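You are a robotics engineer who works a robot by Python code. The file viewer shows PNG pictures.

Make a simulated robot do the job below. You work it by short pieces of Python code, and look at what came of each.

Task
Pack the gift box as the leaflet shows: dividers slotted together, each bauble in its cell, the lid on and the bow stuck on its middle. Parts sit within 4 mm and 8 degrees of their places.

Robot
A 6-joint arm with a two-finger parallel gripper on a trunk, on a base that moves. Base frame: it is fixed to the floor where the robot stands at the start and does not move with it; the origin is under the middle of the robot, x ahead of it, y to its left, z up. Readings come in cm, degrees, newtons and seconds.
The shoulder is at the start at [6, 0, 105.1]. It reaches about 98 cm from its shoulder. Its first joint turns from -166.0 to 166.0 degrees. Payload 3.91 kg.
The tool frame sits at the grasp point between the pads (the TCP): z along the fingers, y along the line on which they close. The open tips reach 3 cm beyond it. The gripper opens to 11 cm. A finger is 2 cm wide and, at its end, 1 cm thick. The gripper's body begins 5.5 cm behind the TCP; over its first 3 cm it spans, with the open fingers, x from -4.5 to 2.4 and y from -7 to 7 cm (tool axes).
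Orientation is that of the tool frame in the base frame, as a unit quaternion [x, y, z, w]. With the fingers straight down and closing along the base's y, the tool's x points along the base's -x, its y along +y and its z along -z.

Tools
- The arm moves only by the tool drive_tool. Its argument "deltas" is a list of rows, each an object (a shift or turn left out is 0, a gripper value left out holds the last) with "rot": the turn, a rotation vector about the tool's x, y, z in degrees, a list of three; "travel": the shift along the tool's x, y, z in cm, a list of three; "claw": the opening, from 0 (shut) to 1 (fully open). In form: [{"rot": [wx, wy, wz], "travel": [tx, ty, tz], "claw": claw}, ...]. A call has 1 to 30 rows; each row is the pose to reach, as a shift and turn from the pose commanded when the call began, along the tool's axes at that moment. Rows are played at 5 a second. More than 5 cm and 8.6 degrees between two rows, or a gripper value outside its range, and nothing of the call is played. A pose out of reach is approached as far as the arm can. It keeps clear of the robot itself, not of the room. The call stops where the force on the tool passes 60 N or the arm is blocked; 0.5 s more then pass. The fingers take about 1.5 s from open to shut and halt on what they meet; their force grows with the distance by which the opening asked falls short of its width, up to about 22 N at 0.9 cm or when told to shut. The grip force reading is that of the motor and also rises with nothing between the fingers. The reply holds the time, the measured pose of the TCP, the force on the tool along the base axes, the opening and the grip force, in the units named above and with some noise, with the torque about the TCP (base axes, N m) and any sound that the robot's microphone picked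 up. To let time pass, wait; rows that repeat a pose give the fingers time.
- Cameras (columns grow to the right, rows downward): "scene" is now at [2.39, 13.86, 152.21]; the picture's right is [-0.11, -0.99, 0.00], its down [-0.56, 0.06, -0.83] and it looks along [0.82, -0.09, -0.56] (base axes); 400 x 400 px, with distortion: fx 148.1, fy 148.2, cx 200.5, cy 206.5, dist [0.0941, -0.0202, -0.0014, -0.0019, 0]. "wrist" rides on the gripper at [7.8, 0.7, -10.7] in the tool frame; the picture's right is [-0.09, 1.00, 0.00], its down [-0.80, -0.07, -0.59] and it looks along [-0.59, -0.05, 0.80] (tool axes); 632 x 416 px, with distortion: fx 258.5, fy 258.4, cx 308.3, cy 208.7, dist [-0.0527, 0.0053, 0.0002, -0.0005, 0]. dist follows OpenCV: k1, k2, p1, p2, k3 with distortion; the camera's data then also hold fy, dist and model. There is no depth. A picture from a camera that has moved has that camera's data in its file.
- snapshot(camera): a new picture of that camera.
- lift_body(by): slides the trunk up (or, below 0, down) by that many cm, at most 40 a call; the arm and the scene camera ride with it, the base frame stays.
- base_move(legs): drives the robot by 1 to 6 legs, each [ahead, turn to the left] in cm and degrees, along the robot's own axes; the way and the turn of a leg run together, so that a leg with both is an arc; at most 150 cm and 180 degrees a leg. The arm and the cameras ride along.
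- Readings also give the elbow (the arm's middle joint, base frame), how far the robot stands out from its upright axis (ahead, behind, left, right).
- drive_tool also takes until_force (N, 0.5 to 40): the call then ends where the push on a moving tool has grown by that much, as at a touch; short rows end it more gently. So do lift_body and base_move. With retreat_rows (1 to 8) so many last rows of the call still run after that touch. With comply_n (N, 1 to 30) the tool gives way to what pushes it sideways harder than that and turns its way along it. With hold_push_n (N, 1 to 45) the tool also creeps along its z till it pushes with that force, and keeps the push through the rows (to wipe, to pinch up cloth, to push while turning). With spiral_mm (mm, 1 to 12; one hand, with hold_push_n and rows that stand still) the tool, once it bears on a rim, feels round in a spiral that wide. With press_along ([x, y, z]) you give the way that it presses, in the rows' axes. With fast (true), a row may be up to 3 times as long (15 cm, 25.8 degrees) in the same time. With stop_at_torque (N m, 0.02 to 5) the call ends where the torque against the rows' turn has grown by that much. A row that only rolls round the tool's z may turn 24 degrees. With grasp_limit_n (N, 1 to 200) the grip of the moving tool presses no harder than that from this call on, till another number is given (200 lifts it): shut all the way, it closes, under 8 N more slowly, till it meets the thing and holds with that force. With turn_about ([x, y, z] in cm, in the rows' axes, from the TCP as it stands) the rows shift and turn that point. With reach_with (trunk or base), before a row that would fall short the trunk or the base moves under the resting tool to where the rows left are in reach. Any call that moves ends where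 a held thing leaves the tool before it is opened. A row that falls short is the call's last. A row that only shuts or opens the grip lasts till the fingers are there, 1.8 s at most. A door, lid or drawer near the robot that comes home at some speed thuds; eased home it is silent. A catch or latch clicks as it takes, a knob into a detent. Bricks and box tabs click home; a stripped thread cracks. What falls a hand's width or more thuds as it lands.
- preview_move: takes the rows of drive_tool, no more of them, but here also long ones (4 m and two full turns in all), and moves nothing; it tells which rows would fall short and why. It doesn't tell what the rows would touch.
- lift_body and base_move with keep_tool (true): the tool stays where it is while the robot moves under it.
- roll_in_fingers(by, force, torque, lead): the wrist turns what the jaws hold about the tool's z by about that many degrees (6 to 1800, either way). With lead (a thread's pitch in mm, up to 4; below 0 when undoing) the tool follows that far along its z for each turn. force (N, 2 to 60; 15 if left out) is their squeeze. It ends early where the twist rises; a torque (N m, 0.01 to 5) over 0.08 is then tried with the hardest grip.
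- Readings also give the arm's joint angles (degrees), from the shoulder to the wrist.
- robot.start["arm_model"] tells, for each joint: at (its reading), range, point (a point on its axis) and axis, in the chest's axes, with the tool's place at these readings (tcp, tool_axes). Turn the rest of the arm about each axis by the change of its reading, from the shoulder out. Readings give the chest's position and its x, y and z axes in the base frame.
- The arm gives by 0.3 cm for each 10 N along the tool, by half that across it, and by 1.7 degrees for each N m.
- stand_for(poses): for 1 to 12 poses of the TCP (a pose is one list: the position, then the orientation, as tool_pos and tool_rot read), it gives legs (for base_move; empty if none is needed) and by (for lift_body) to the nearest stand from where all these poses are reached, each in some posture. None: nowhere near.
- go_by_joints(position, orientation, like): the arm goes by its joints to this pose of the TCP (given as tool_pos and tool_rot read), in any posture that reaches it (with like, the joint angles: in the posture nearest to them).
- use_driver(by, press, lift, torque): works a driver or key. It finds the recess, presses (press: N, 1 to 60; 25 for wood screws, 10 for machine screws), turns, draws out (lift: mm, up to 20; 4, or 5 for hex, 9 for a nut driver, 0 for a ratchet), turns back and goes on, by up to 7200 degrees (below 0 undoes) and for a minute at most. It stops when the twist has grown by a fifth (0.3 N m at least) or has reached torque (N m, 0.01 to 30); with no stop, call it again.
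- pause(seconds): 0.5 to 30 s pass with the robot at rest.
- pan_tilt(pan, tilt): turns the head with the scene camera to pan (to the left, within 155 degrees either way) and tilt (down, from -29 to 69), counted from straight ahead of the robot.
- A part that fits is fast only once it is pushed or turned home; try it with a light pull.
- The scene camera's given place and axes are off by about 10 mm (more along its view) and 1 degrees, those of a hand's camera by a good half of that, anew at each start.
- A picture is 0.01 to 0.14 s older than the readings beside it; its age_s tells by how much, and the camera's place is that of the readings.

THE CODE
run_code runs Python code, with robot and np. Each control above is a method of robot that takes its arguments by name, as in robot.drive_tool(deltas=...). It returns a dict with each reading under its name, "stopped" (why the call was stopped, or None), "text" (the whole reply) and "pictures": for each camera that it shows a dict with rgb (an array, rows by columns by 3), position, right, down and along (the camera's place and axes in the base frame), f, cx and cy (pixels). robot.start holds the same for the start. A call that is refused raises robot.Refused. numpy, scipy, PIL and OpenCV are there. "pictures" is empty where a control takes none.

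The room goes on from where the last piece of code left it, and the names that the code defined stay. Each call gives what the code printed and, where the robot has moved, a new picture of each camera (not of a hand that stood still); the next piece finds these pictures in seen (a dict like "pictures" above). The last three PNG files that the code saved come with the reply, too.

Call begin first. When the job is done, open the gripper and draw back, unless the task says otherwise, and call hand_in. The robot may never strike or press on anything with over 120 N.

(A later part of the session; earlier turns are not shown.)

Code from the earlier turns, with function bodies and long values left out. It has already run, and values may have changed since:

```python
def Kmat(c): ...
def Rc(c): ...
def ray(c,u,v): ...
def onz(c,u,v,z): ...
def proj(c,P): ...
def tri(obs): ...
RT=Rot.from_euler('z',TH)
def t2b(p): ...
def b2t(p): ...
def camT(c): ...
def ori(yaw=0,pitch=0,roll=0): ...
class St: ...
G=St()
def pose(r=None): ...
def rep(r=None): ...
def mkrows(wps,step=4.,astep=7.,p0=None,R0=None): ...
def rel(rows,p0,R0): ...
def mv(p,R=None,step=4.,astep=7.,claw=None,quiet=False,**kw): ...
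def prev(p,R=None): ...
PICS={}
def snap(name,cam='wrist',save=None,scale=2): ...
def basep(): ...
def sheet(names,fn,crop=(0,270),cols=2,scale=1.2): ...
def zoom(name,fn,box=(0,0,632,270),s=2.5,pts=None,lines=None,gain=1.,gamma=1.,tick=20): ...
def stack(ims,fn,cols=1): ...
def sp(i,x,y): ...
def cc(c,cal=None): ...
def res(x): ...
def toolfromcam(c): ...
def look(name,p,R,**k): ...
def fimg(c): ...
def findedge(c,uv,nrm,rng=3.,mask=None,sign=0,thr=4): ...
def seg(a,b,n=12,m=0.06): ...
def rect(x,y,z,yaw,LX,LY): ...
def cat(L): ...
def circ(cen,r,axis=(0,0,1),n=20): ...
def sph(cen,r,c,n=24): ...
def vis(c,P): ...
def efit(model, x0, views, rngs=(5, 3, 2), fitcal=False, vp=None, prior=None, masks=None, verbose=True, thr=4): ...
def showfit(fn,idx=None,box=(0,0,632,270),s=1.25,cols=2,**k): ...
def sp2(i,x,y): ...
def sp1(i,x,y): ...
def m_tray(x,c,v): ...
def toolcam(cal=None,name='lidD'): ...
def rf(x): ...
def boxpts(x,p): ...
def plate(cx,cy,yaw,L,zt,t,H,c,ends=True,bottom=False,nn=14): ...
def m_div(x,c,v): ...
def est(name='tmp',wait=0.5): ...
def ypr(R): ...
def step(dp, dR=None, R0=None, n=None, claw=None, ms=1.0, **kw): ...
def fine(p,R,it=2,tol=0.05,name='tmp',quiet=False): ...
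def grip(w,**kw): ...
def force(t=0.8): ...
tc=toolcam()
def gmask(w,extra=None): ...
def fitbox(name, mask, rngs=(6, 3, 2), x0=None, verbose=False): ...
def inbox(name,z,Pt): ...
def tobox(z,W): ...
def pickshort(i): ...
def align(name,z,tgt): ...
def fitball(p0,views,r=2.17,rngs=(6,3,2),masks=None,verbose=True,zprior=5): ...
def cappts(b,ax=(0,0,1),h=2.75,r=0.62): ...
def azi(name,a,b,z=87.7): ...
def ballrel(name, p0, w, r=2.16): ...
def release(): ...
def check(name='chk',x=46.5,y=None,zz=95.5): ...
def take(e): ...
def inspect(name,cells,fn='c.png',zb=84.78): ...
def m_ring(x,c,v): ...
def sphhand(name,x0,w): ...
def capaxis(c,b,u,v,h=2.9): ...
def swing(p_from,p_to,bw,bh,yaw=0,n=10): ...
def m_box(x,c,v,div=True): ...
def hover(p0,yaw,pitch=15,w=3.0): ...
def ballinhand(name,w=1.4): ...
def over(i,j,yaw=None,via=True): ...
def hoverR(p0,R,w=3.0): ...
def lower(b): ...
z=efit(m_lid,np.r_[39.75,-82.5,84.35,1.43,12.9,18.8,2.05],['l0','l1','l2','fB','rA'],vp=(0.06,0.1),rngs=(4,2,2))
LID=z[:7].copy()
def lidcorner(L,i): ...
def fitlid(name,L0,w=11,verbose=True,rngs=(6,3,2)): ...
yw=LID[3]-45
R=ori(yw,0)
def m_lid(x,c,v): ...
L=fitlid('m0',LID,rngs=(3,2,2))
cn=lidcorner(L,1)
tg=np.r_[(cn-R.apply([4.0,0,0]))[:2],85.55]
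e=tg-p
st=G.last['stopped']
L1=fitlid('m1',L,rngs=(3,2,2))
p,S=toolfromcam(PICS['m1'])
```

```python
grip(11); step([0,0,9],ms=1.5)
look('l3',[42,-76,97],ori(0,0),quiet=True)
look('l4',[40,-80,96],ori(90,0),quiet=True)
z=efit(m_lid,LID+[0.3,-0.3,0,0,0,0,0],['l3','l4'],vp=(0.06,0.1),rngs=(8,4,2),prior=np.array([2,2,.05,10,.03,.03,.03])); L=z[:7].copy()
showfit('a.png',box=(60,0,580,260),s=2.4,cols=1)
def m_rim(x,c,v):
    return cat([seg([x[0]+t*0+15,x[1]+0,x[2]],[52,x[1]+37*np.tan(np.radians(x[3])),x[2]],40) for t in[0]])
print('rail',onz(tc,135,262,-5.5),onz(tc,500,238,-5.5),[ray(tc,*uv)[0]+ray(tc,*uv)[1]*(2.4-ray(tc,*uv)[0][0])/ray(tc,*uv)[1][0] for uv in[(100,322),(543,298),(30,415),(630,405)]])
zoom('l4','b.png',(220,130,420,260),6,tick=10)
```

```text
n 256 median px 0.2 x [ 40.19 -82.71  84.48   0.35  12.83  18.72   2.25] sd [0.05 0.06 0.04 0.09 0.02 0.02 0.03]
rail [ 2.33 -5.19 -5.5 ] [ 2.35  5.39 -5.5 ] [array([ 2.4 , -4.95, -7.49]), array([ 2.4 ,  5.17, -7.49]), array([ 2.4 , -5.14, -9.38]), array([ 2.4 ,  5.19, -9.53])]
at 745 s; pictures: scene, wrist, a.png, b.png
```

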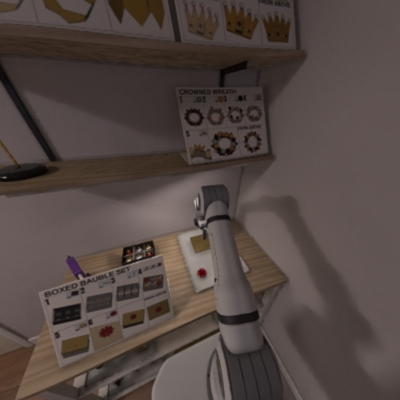

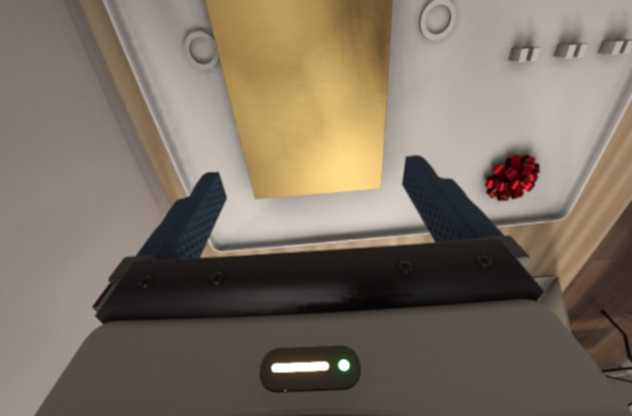

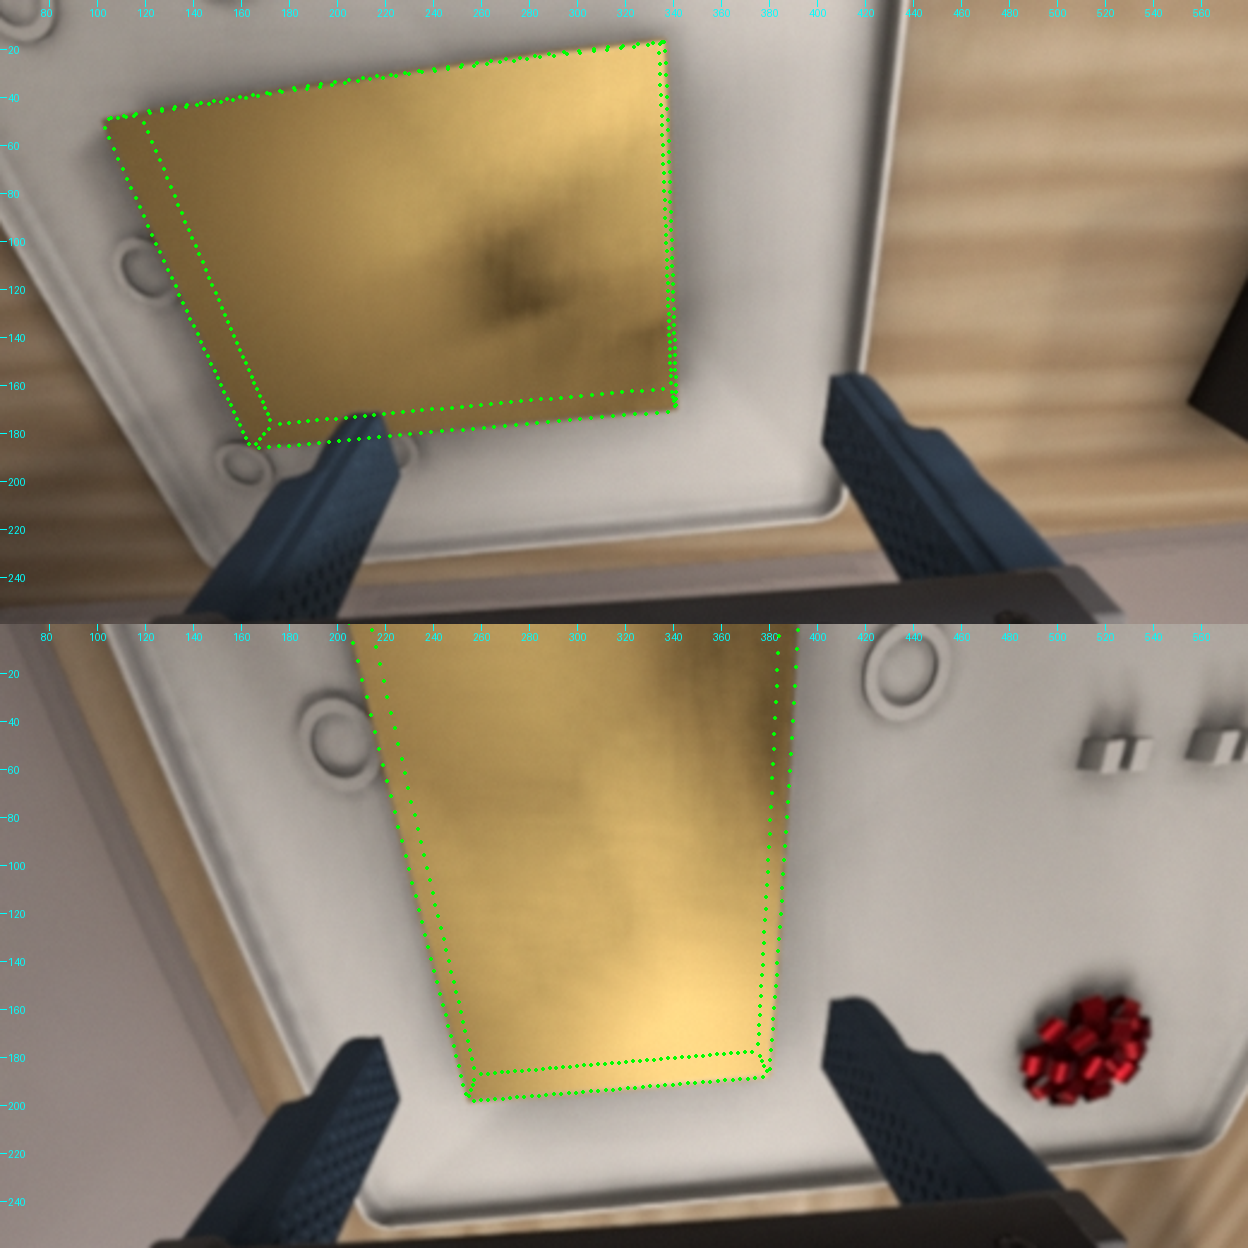

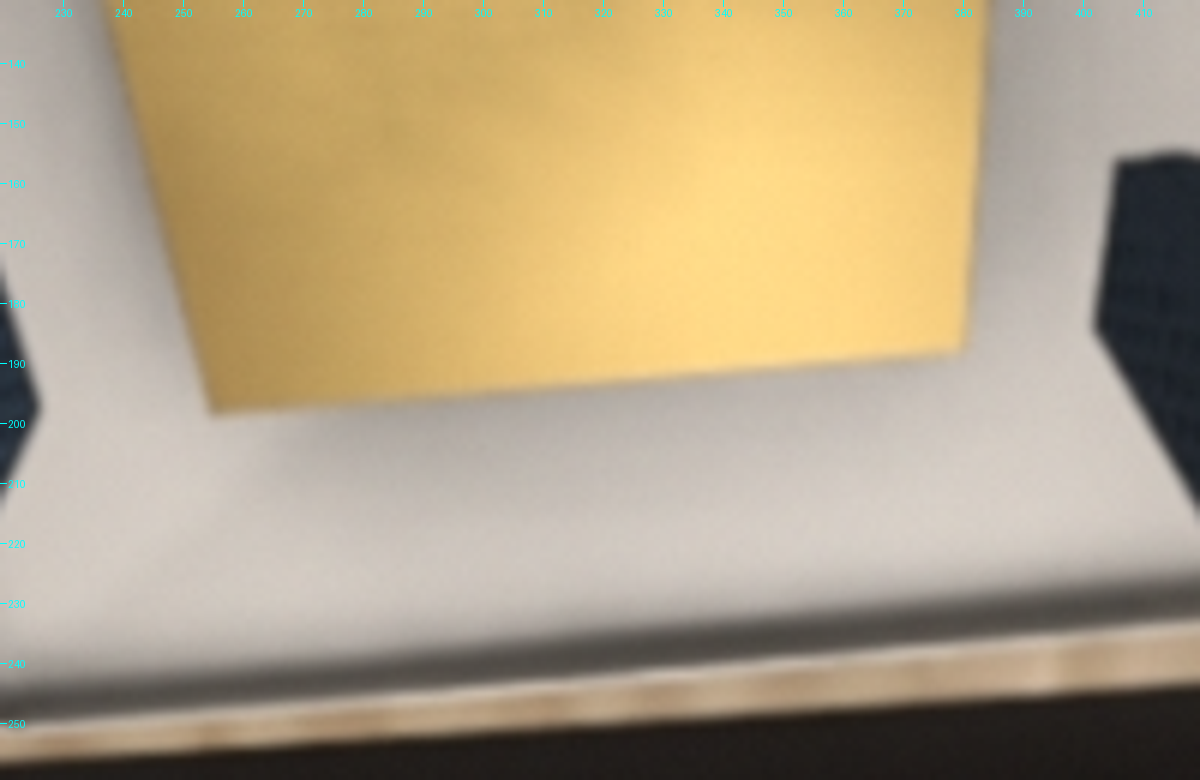

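```python
c=cc('l3'); print('rim top outer',[onz(c,*uv,83.3) for uv in[(437,2),(422,147),(414,205)]],'base',[onz(c,*uv,82.3) for uv in[(421,2),(413,147)]])
grip(5.0); R=ori(90.5,0)
mv([40.2,-93.7,92],R); mv([40.2,-93.7,88.5],R,quiet=True); fine([40.2,-93.7,88.3],R,it=1)
step([0,0,-2.15],ms=0.3,until_force=2.5); rep(); est('s0')
step([-0.1,5.5,0],ms=0.3,until_force=2.5); rep(); est('s1')
stack([zoom(n,None,(60,0,580,260),2.2) for n in('s0','s1')],'a.png',1)
```

```text
rim top outer [array([ 33.38, -65.64,  83.3 ]), array([ 45.29, -65.06,  83.3 ]), array([ 52.46, -64.83,  83.3 ])] base [array([ 33.26, -66.52,  82.3 ]), array([ 45.66, -65.59,  82.3 ])]
T [ 39.95 -93.74  91.89] ypr [90.45 -0.05 -0.15] F [-0.17 -0.61 -0.4 ] tq [0.   0.   0.01] w 5.03 g 0.2 J [22.6, 62.8, 0.0, 66.5, 0.1, 50.5, -113.0] elb [ 11.04 -82.07 132.77] stop None t 747.1
   > joints allow a turn about the tool's z of: [280.0, -60.0]
fine err [ 0.07 -0.01  0.04] [-0.09  0.2   0.03]
T [ 39.87 -93.7   86.05] ypr [90.45  0.11 -0.2 ] F [ 0.11 -0.55 -0.6 ] tq [0.01 0.04 0.01] w 5.03 g 0.1 J [22.6, 68.4, 0.0, 64.5, 0.1, 46.9, -113.0] elb [ 12.44 -82.57 129.22] stop None t 751.3
   > joints allow a turn about the tool's z of: [280.0, -60.0]
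T [ 39.88 -92.77  86.31] ypr [90.45  0.11 -0.2 ] F [-0.94  0.03 -0.5 ] tq [-0.02  0.    0.  ] w 5.03 g 0.0 J [21.9, 67.7, 0.0, 65.8, 0.1, 46.3, -112.2] elb [ 12.53 -81.8  129.56] stop stopped in row 5: the force on the tool changed by as much as was asked; the commanded pose now lies on the row's line, as far along as the tool got t 753.4
   > joints allow a turn about the tool's z of: [280.0, -60.0]
   > stopped in row 5: the force on the tool changed by as much as was asked; the commanded pose now lies on the row's line, as far along as the tool got
at 754 s; pictures: scene, wrist, a.png
```

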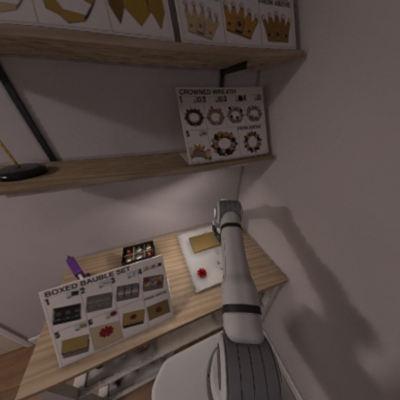

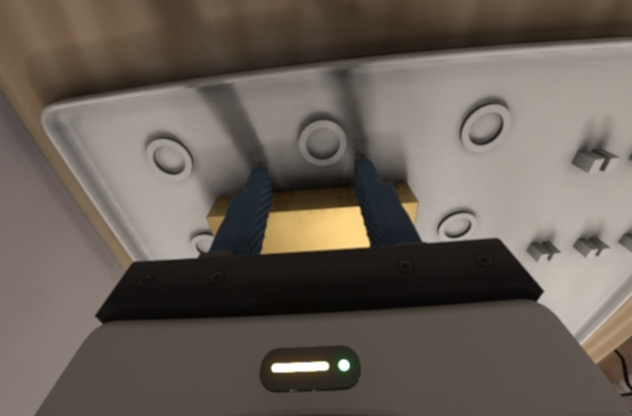

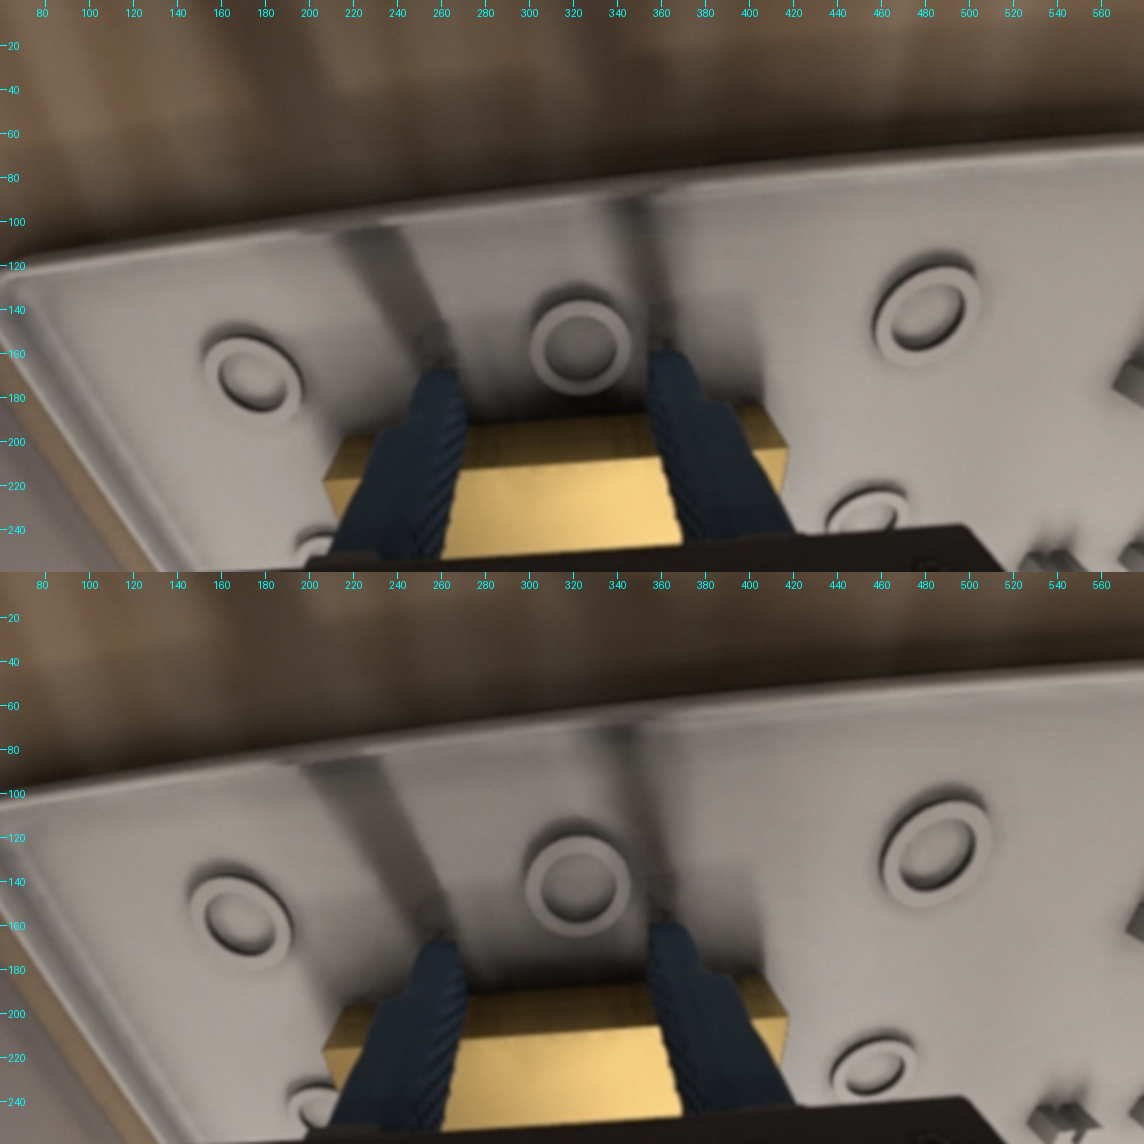

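```python
for k in range(4):
    step([-0.05,0.4,0],ms=0.1,until_force=4); st=G.last['stopped']; f0=RT.inv().apply(G.last['contact_force']); f=force(0.6); print(pose()[0],f0,f,st)
est('s2'); zoom('s2','a.png',(60,0,580,260),2.2)
```

```text
[ 39.85 -92.26  86.12] [-0.3  -1.36  1.9 ] [ 0.24 -0.32  0.36] None
[ 39.91 -91.92  86.27] [0.14 0.03 0.2 ] [-0.28  0.05  0.41] None
[ 39.72 -91.56  86.24] [-0.53 -0.97  1.6 ] [-0.25 -0.01 -0.08] None
[ 39.63 -91.27  86.28] [-0.44  0.05 -0.2 ] [ 0.09  0.14 -0.08] stopped in row 5: the force on the tool changed by as much as was asked; the commanded pose now lies on the row's line, as far along as the tool got
at 762 s; pictures: scene, wrist, a.png
```

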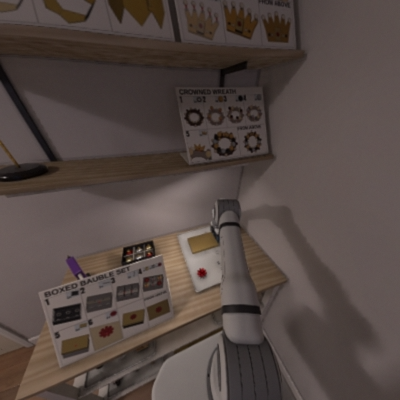

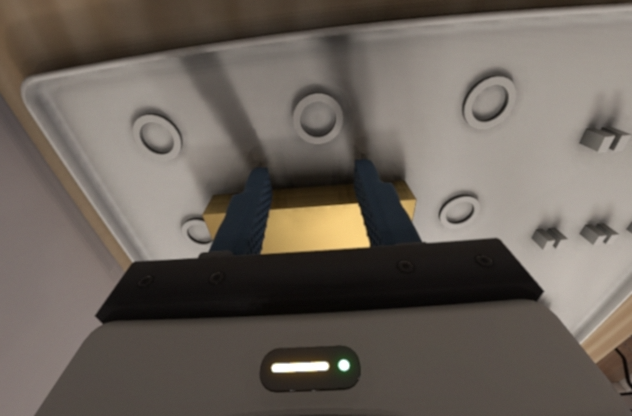

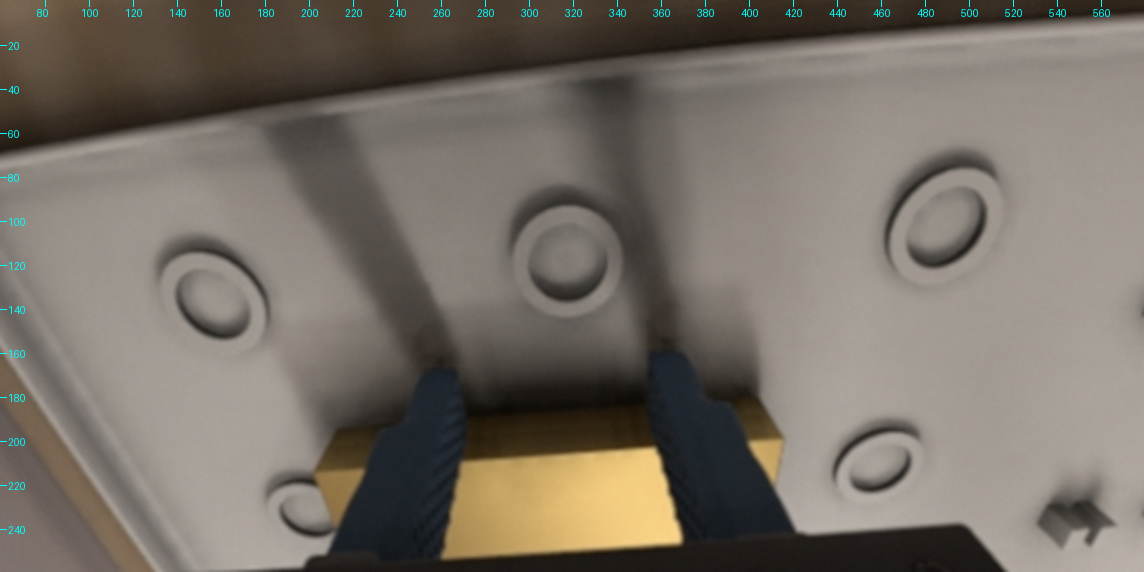

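```python
def ringpos(name,p0):
    def m(x,c,v): return cat([circ([x[0],x[1],82.72],1.42,n=24),circ([x[0],x[1],82.72],0.97,n=24)])
    c=cc(name); return proj(c,p0)
print('ring B',onz(cc('s0'),323,157,82.72),onz(cc('s1'),321.5,142,82.72),onz(cc('s2'),317.5,117.5,82.72))
for k in range(6):
    step([0,0.4,0.03],ms=0.1,until_force=4); st=G.last['stopped']; f0=RT.inv().apply(G.last['contact_force']); f=force(0.6); print(pose()[0],f0,f,st)
    if f[1]<-1.2: break
est('s3'); zoom('s3','a.png',(60,0,580,260),2.2)
```

```text
ring B [ 39.2  -94.72  82.72] [ 39.25 -94.77  82.72] [ 39.2  -94.7   82.72]
[ 39.7  -90.9   86.23] [ 0.44 -0.42  0.4 ] [ 0.33  0.03 -0.05] None
[ 39.72 -90.47  86.32] [ 0.22 -0.03  0.6 ] [-0.45 -0.62  0.44] None
[ 39.68 -90.27  86.26] [ 0.11 -1.28 -0.6 ] [-0.09 -0.33 -0.08] None
[ 39.7  -89.87  86.44] [-0.05 -1.89  0.5 ] [-1.27 -2.79  0.61] None
at 771 s; pictures: scene, wrist, a.png
```

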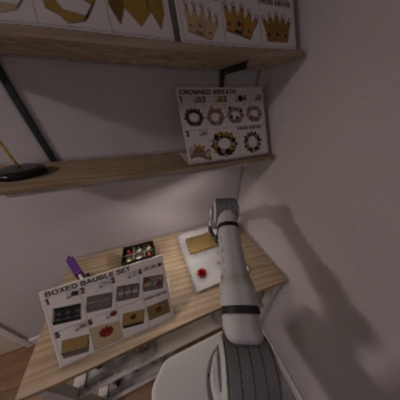

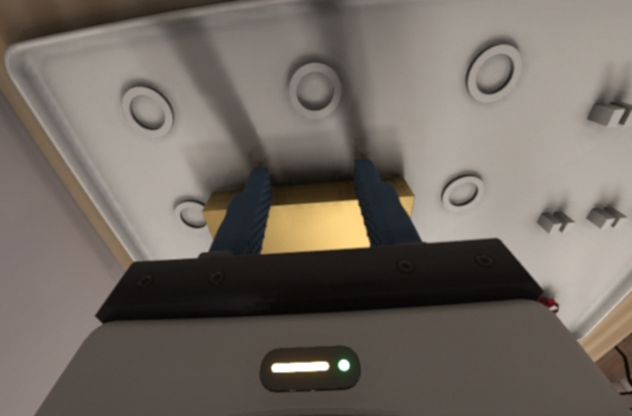

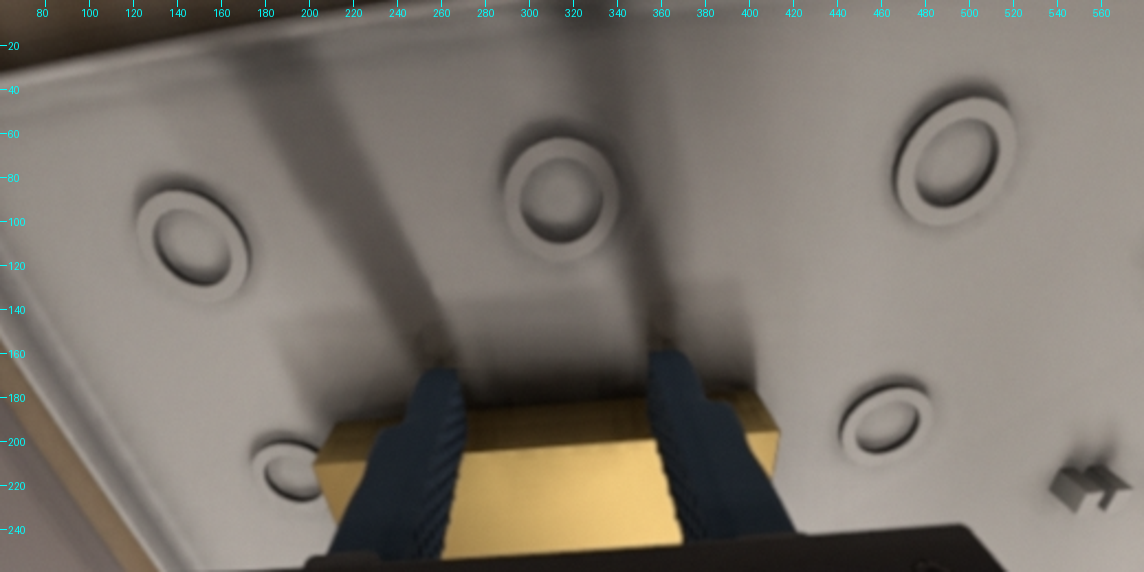

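```python
step([0,0.06,0]); print(force(1.0))
for k in range(4):
    step([0,0,-0.12],ms=0.04); f0=RT.inv().apply(G.last['contact_force']); f=force(1.0); print(pose()[0],f0,f,np.hypot(f[0],f[2])/-f[1])
est('s4'); print('ring B',onz(cc('s3'),314.5,88.5,82.72)); zoom('s4','a.png',(60,0,580,260),2.2)
```

```text
[-0.73 -2.69  0.9 ]
[ 39.73 -89.75  86.51] [ 0.39 -3.38  2.1 ] [ 0.74 -3.72  2.16] 0.6136759223990647
[ 39.75 -89.79  86.24] [ 1.25 -4.08  3.  ] [ 0.55 -3.82  2.05] 0.5552644602344738
[ 39.72 -89.82  86.14] [ 0.01 -5.41  2.  ] [ 0.25 -4.27  2.64] 0.6208718258785967
[ 39.7  -89.76  85.96] [ 0.45 -3.3   2.2 ] [-0.1  -3.71  2.23] 0.6023659889484315
ring B [ 39.12 -94.77  82.72]
at 780 s; pictures: scene, wrist, a.png
```

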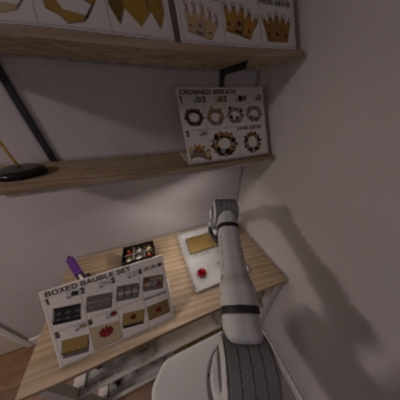

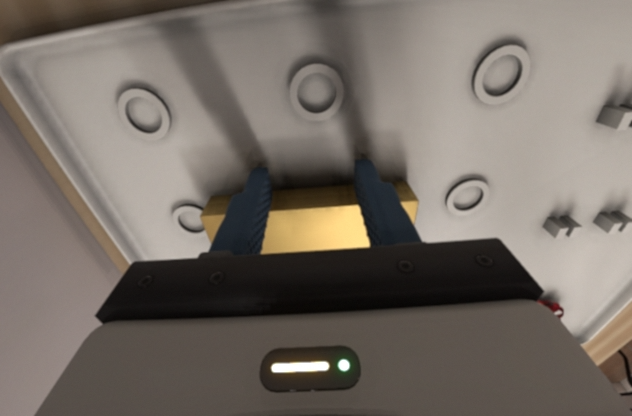

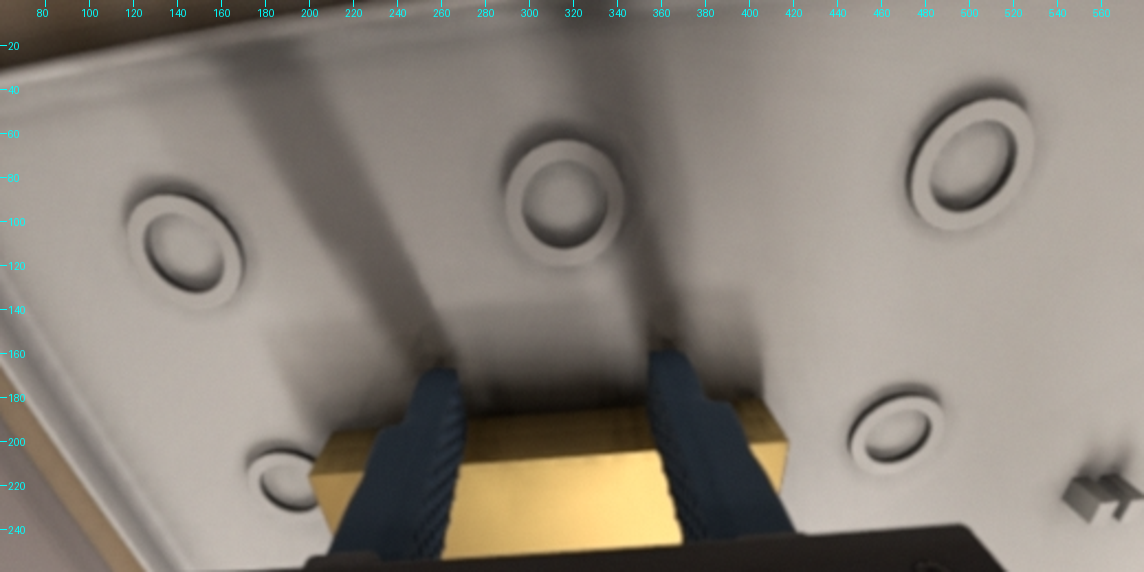

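```python
def lidface(name):
    c=PICS[name]; uv=np.array([[u,200.] for u in (290,300,310,320,330,340)]); im=fimg(c); prof=im[170:240,285:345].mean(1).sum(1); d=np.gradient(prof); i=np.argmax(d); w=np.maximum(d[i-2:i+3],0)
    return 170+(w*np.arange(i-2,i+3)).sum()/w.sum()
print(lidface('s4'))
ims=[]
for k in range(5):
    step([0,0.02,0.2],ms=0.04); f=force(0.6); snap('u%d'%k); print(pose()[0],f,lidface('u%d'%k))
stack([zoom(n,None,(180,130,450,260),4) for n in('u0','u4')],'a.png',1)
```

```text
207.11348459000587
[ 39.76 -89.52  86.08] [ 0.18 -3.07 -0.32] 206.85584836039584
[ 39.67 -89.65  86.43] [ 0.16 -0.38 -0.67] 202.97181467337396
[ 39.8  -89.62  86.53] [-0.35 -2.91 -0.48] 202.0570403473156
[ 39.85 -89.6   86.58] [-0.69 -2.86 -0.54] 202.07231193787496
[ 39.68 -89.59  86.86] [-0.19 -0.26 -0.6 ] 197.97107331974993
at 790 s; pictures: scene, wrist, a.png
```

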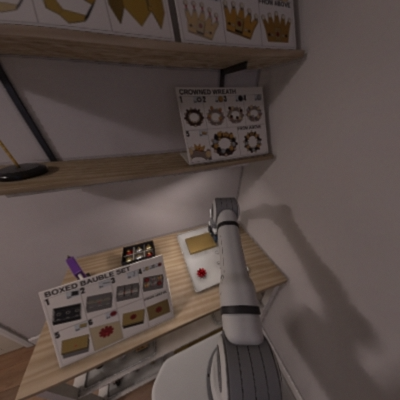

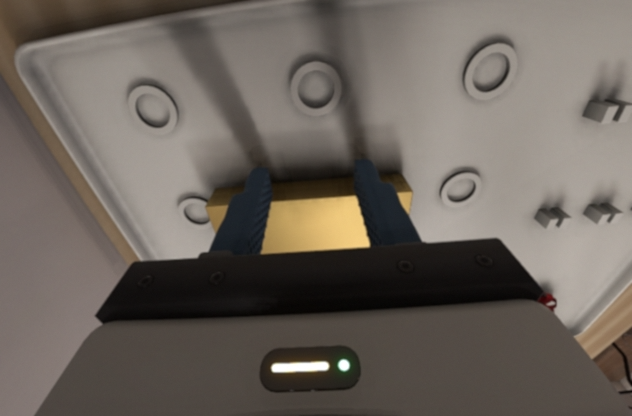

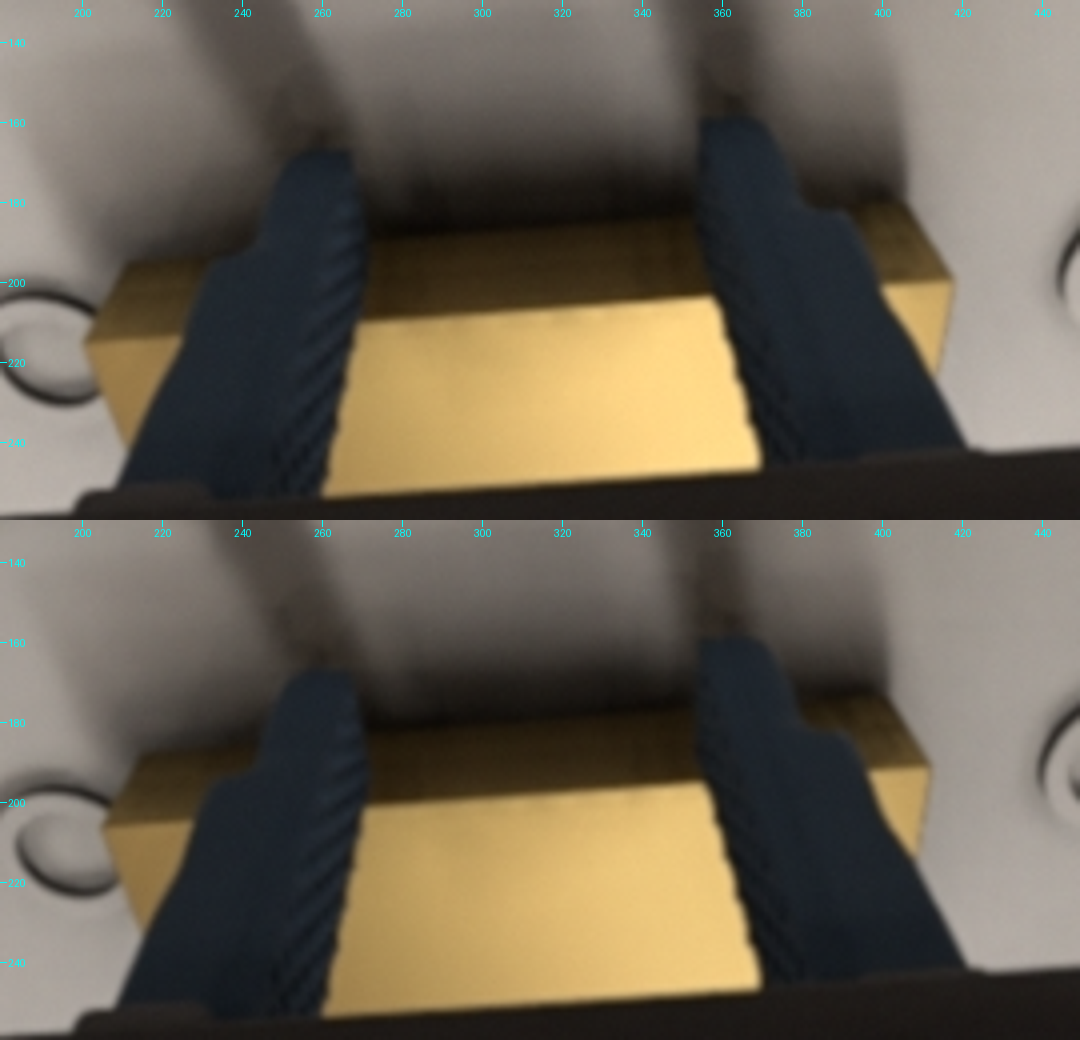

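```python
step([0,-0.25,0]); step([0,0,-0.85],ms=0.2); est('u5'); rep(); print(lidface('u5'))
step([0,0.6,0],ms=0.06,until_force=3); rep()
R0=pose()[1]; pa=[float(a) for a in R0.inv().apply([0,1,0])]
d=[dict(travel=[0,0,0])]*4+[dict(travel=[float(a) for a in R0.inv().apply([0,0,0.1*i])]) for i in range(1,9)]
G.last=robot.drive_tool(deltas=d,hold_push_n=6,press_along=pa); rep(); print(force())
est('u6'); print(lidface('u6')); zoom('u6','a.png',(60,0,580,260),2.5)
```

```text
T [ 39.71 -89.94  85.91] ypr [90.45 -0.05 -0.15] F [ 0.08 -0.42 -0.4 ] tq [ 0.01  0.   -0.03] w 5.02 g 0.0 J [19.7, 66.6, 0.0, 69.2, 0.0, 44.1, -110.0] elb [ 12.63 -80.5  130.66] stop None t 791.9
   > mean force: [-0.4, 0.09, 0.01]
210.84779675692795
T [ 39.8  -89.67  86.06] ypr [90.45 -0.05 -0.15] F [-0.5  -1.47  0.5 ] tq [-0.02  0.01  0.04] w 5.02 g 0.1 J [19.5, 66.3, 0.0, 69.6, 0.0, 43.9, -109.8] elb [ 12.58 -80.37 130.32] stop stopped in row 6: the force on the tool changed by as much as was asked; the commanded pose now lies on the row's line, as far along as the tool got t 793.7
   > joints allow a turn about the tool's z of: [280.0, -60.0]
   > stopped in row 6: the force on the tool changed by as much as was asked; the commanded pose now lies on the row's line, as far along as the tool got
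T [ 39.85 -89.11  86.87] ypr [90.61 -0.26  0.25] F [ 0.98 -3.05 -0.9 ] tq [-0.06 -0.04  0.03] w 5.02 g 0.0 J [18.9, 65.5, 0.0, 70.0, -0.4, 44.6, -109.0] elb [ 12.59 -79.73 131.21] stop None t 796.5
   > joints allow a turn about the tool's z of: [280.0, -60.0]
[ 0.08 -2.85  0.05]
200.98569536989322
at 798 s; pictures: scene, wrist, a.png
```

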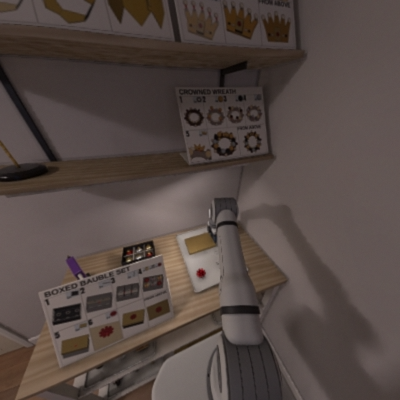

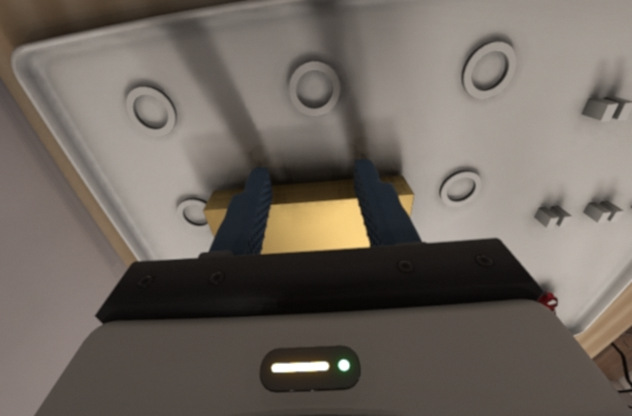

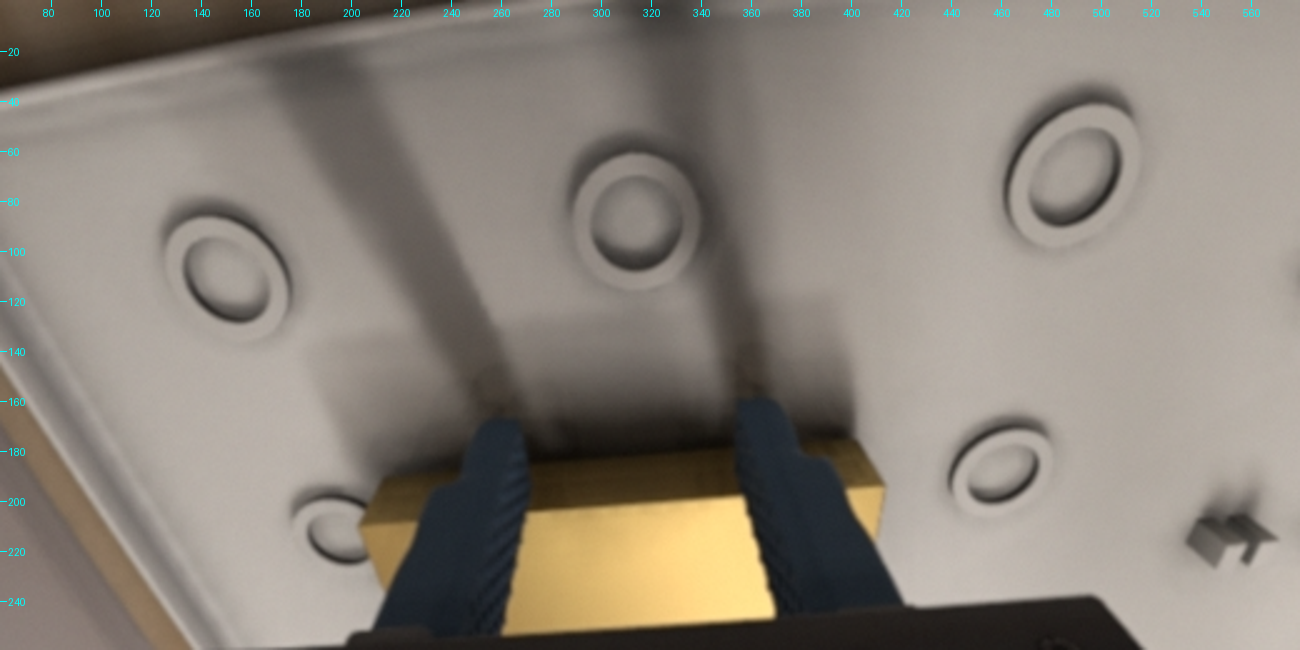

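```python
c=cc('u6'); print('ring B',onz(c,313.7,87.5,82.72),'ring A',onz(c,460.5,187,82.72),'was',onz(cc('s3'),462,191,82.72))
def faceedge(name,v):
    # point of the lid face seen at row v, on the plane of the fingers' pushing side
    o,d=ray(tc,315,v); P=o+d*(-0.97-o[0])/d[0]; p,S=toolfromcam(PICS[name]); return p+S.apply(P)
for n in('s4','u0','u3','u4','u6'): print(n,faceedge(n,lidface(n)))
step([0,0.2,0.3],ms=0.04); print(force()); est('u7'); rep(); print(faceedge('u7',lidface('u7')),onz(cc('u7'),313.7,87.5,82.72))
zoom('u7','a.png',(60,0,580,260),2.5)
```

```text
ring B [ 39.36 -94.01  82.72] ring A [ 29.82 -87.11  82.72] was [ 29.76 -87.79  82.72]
s4 [ 39.69 -88.79  84.58]
u0 [ 39.7  -88.7   84.62]
u3 [ 39.66 -88.64  84.67]
u4 [ 39.68 -88.65  84.62]
u6 [ 39.72 -88.19  84.89]
[-0.   -3.2  -0.04]
T [ 39.82 -88.84  87.06] ypr [90.61 -0.26  0.25] F [-0.02 -3.47 -1.2 ] tq [-0.11 -0.01  0.02] w 5.04 g 0.0 J [18.8, 65.1, 0.0, 70.2, -0.4, 44.8, -108.9] elb [ 12.68 -79.85 131.37] stop None t 801.1
   > mean force: [1.37, -2.65, 0.12]
[ 39.73 -87.93  84.93] [ 39.38 -93.71  82.72]
at 801 s; pictures: scene, wrist, a.png
```

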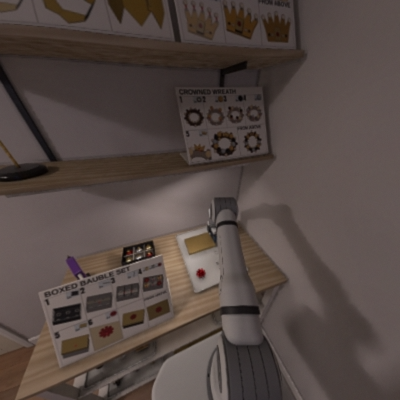

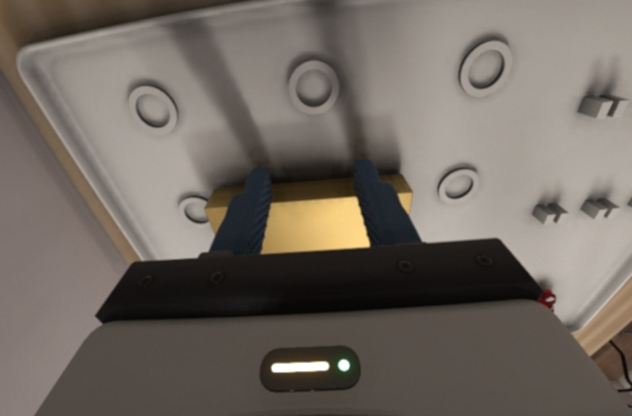

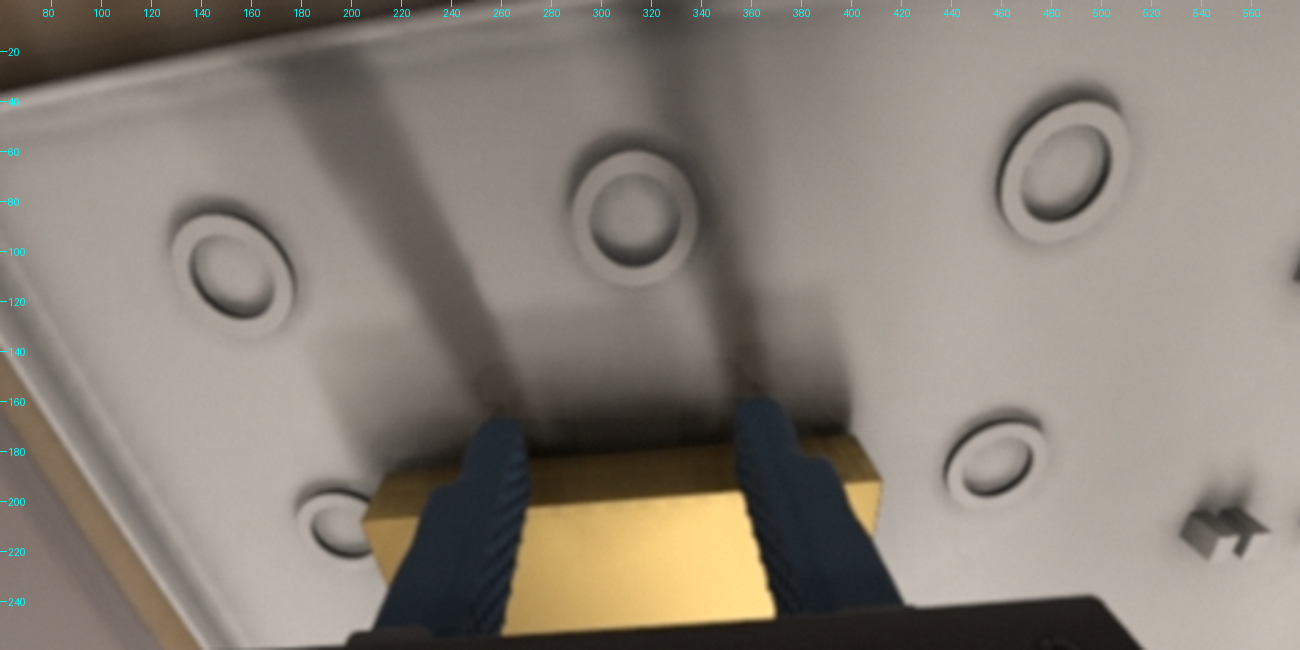

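```python
R0=pose()[1]; pa=[float(a) for a in R0.inv().apply([0,1,0])]
d=[dict(travel=[float(a) for a in R0.inv().apply([0,0,0.08*i])]) for i in range(1,7)]
G.last=robot.drive_tool(deltas=d,hold_push_n=3,press_along=pa); rep(); print(force())
est('u8'); print(faceedge('u8',lidface('u8'))); zoom('u8','a.png',(60,0,580,260),2.5)
```

```text
T [ 39.74 -88.5   87.69] ypr [90.61 -0.01  0.26] F [-0.11 -0.17  0.1 ] tq [-0.01 -0.    0.03] w 5.04 g 0.0 J [18.5, 64.3, 0.0, 70.9, -0.2, 44.9, -108.7] elb [ 12.62 -79.32 131.96] stop None t 802.7
   > joints allow a turn about the tool's z of: [280.0, -60.0]
[ 0.14 -0.07 -0.09]
[ 39.67 -87.56  84.97]
at 804 s; pictures: scene, wrist, a.png
```

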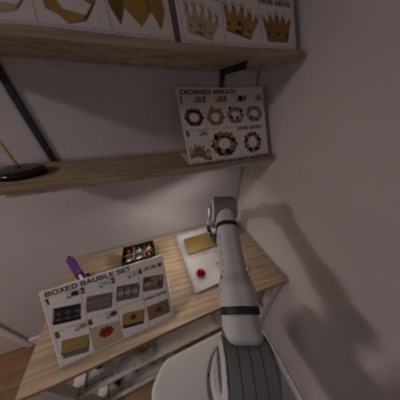

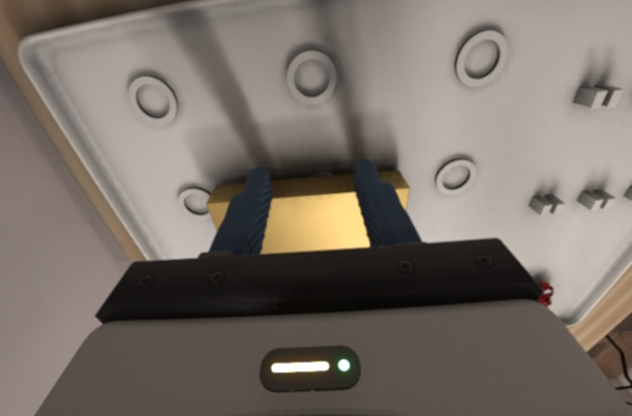

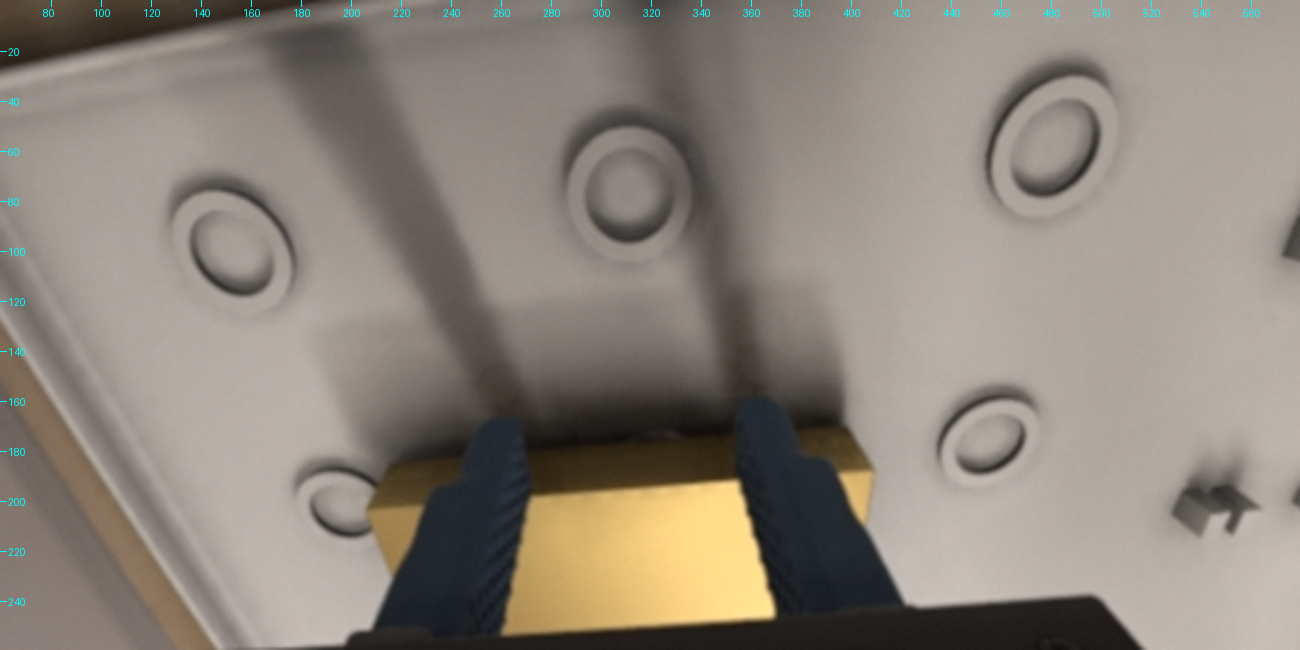

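```python
step([0,-0.2,0]); step([0,0,-1.2],ms=0.3); rep()
for k in range(14):
    step([0,0.35,0.0],ms=0.1,until_force=3); st=G.last['stopped']; f=force(0.6); print(pose()[0],f,bool(st))
    if f[1]<-1.2: break
est('s5'); zoom('s5','a.png',(60,0,580,260),2.5)
```

```text
T [ 39.74 -88.74  86.35] ypr [90.45  0.09  0.31] F [-0.47 -0.53 -1.1 ] tq [-0.01 -0.01  0.01] w 5.04 g 0.1 J [18.7, 65.8, 0.0, 70.0, -0.1, 44.4, -108.9] elb [ 12.78 -79.6  130.78] stop None t 805.5
   > joints allow a turn about the tool's z of: [280.0, -60.0]
[ 39.87 -88.37  86.5 ] [0.03 0.06 0.08] False
[ 39.85 -88.05  86.42] [ 0.16 -0.48  0.34] False
[ 39.81 -87.54  86.33] [-0.12 -0.17 -0.05] False
[ 39.72 -87.29  86.45] [-0.09  0.19  0.19] False
[ 39.84 -86.82  86.38] [-0.06  0.13 -0.47] False
[ 39.68 -86.52  86.42] [ 0.31 -0.72  0.45] False
[ 39.72 -86.22  86.49] [ 0.01 -0.11 -0.08] False
[ 39.82 -85.96  86.33] [0.04 0.17 0.01] False
[ 39.84 -85.54  86.42] [0.04 0.3  0.14] True
[ 39.73 -85.16  86.44] [-0.33 -0.41  0.73] False
[ 39.67 -84.95  86.5 ] [-0.02 -0.21  0.11] True
[ 39.74 -84.75  86.49] [-0.01  0.06 -0.06] True
[ 39.75 -84.75  86.46] [ 0.09 -0.23  0.27] True
[ 39.75 -84.72  86.54] [-0.12 -0.1  -0.03] True
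at 832 s; pictures: scene, wrist, a.png
```

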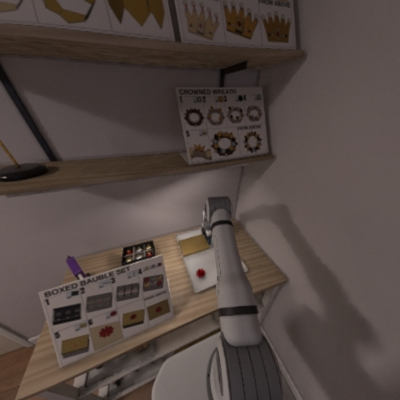

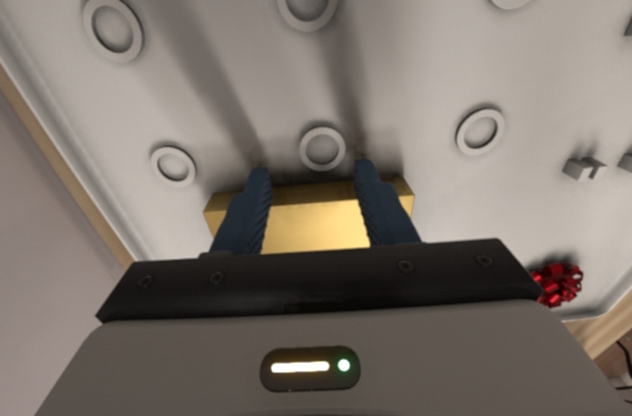

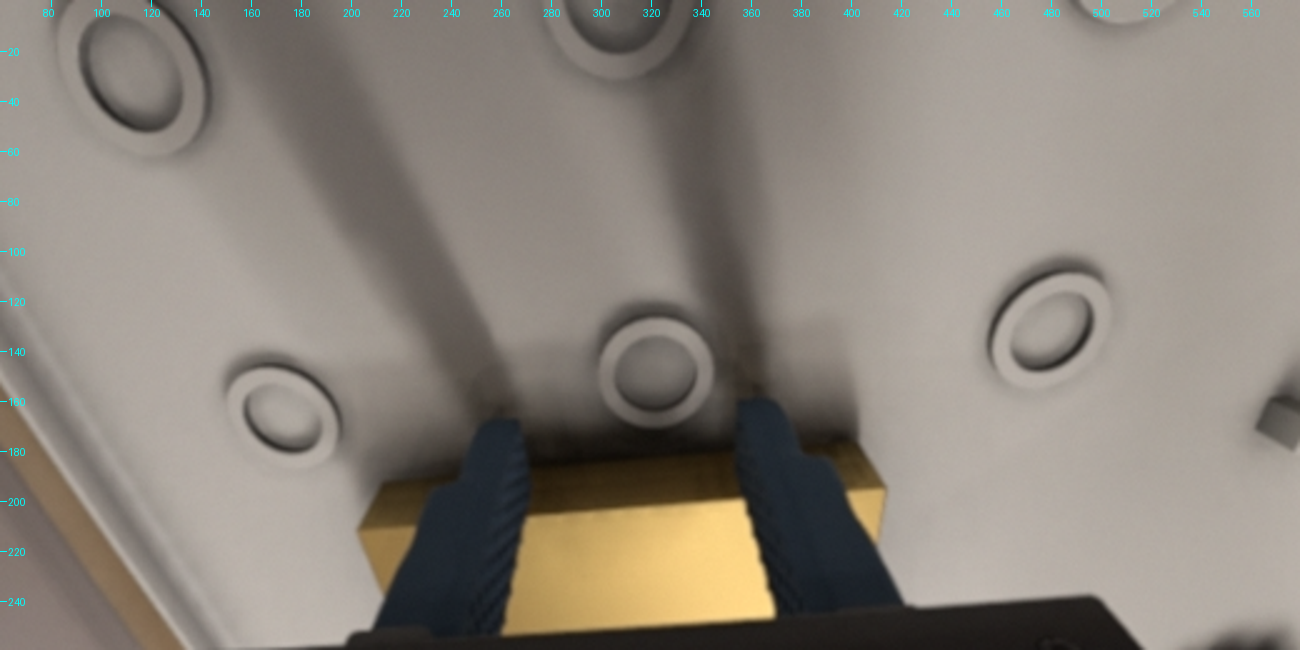

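```python
step([0,-0.5,0]); step([0,0,9],ms=1.5); grip(11)
look('l5',[40,-78,96],ori(90,0),quiet=True)
look('l6',[42,-74,97],ori(0,0),quiet=True)
look('l7',[36,-70,93],ori(0,15),quiet=True)
z=efit(m_lid,np.r_[40.0,-74.35,84.5,1.0,LID[4:]],['l5','l6','l7'],vp=(0.06,0.1),rngs=(8,4,2),prior=np.array([2,2,.05,10,.03,.03,.03])); L=z[:7].copy()
showfit('a.png',box=(60,0,580,260),s=1.6,cols=2)
zoom('l7','b.png',(300,100,440,240),8,tick=10)
G.last=robot.lift_body(by=-12,keep_tool=True); rep(); basep()
prev([41.2,-86.9,85.3],ori(1,0,55))
```

```text
n 453 median px 0.13 x [ 40.17 -74.16  84.5    0.9   12.81  18.68   2.28] sd [0.04 0.04 0.03 0.07 0.02 0.02 0.02]
T [ 36.15 -70.02  93.  ] ypr [-0.07 15.16  0.12] F [ 1.    0.06 -0.2 ] tq [ 0.01 -0.01  0.01] w 11.0 g 0.1 J [2.8, 34.4, 0.0, 101.9, 1.7, 28.6, -4.0] elb [  2.11 -68.77 137.19] stop None t 844.9
chest [-29.21 -67.66 106.1 ] 0.2283208373979147 odo [-29.32 -68.15   0.  ] 0.3999999999999986 [68.1, 26.0, 26.3, 26.3] [-48.4, 12.6]
every row is in reach
at 845 s; pictures: scene, wrist, a.png, b.png
```

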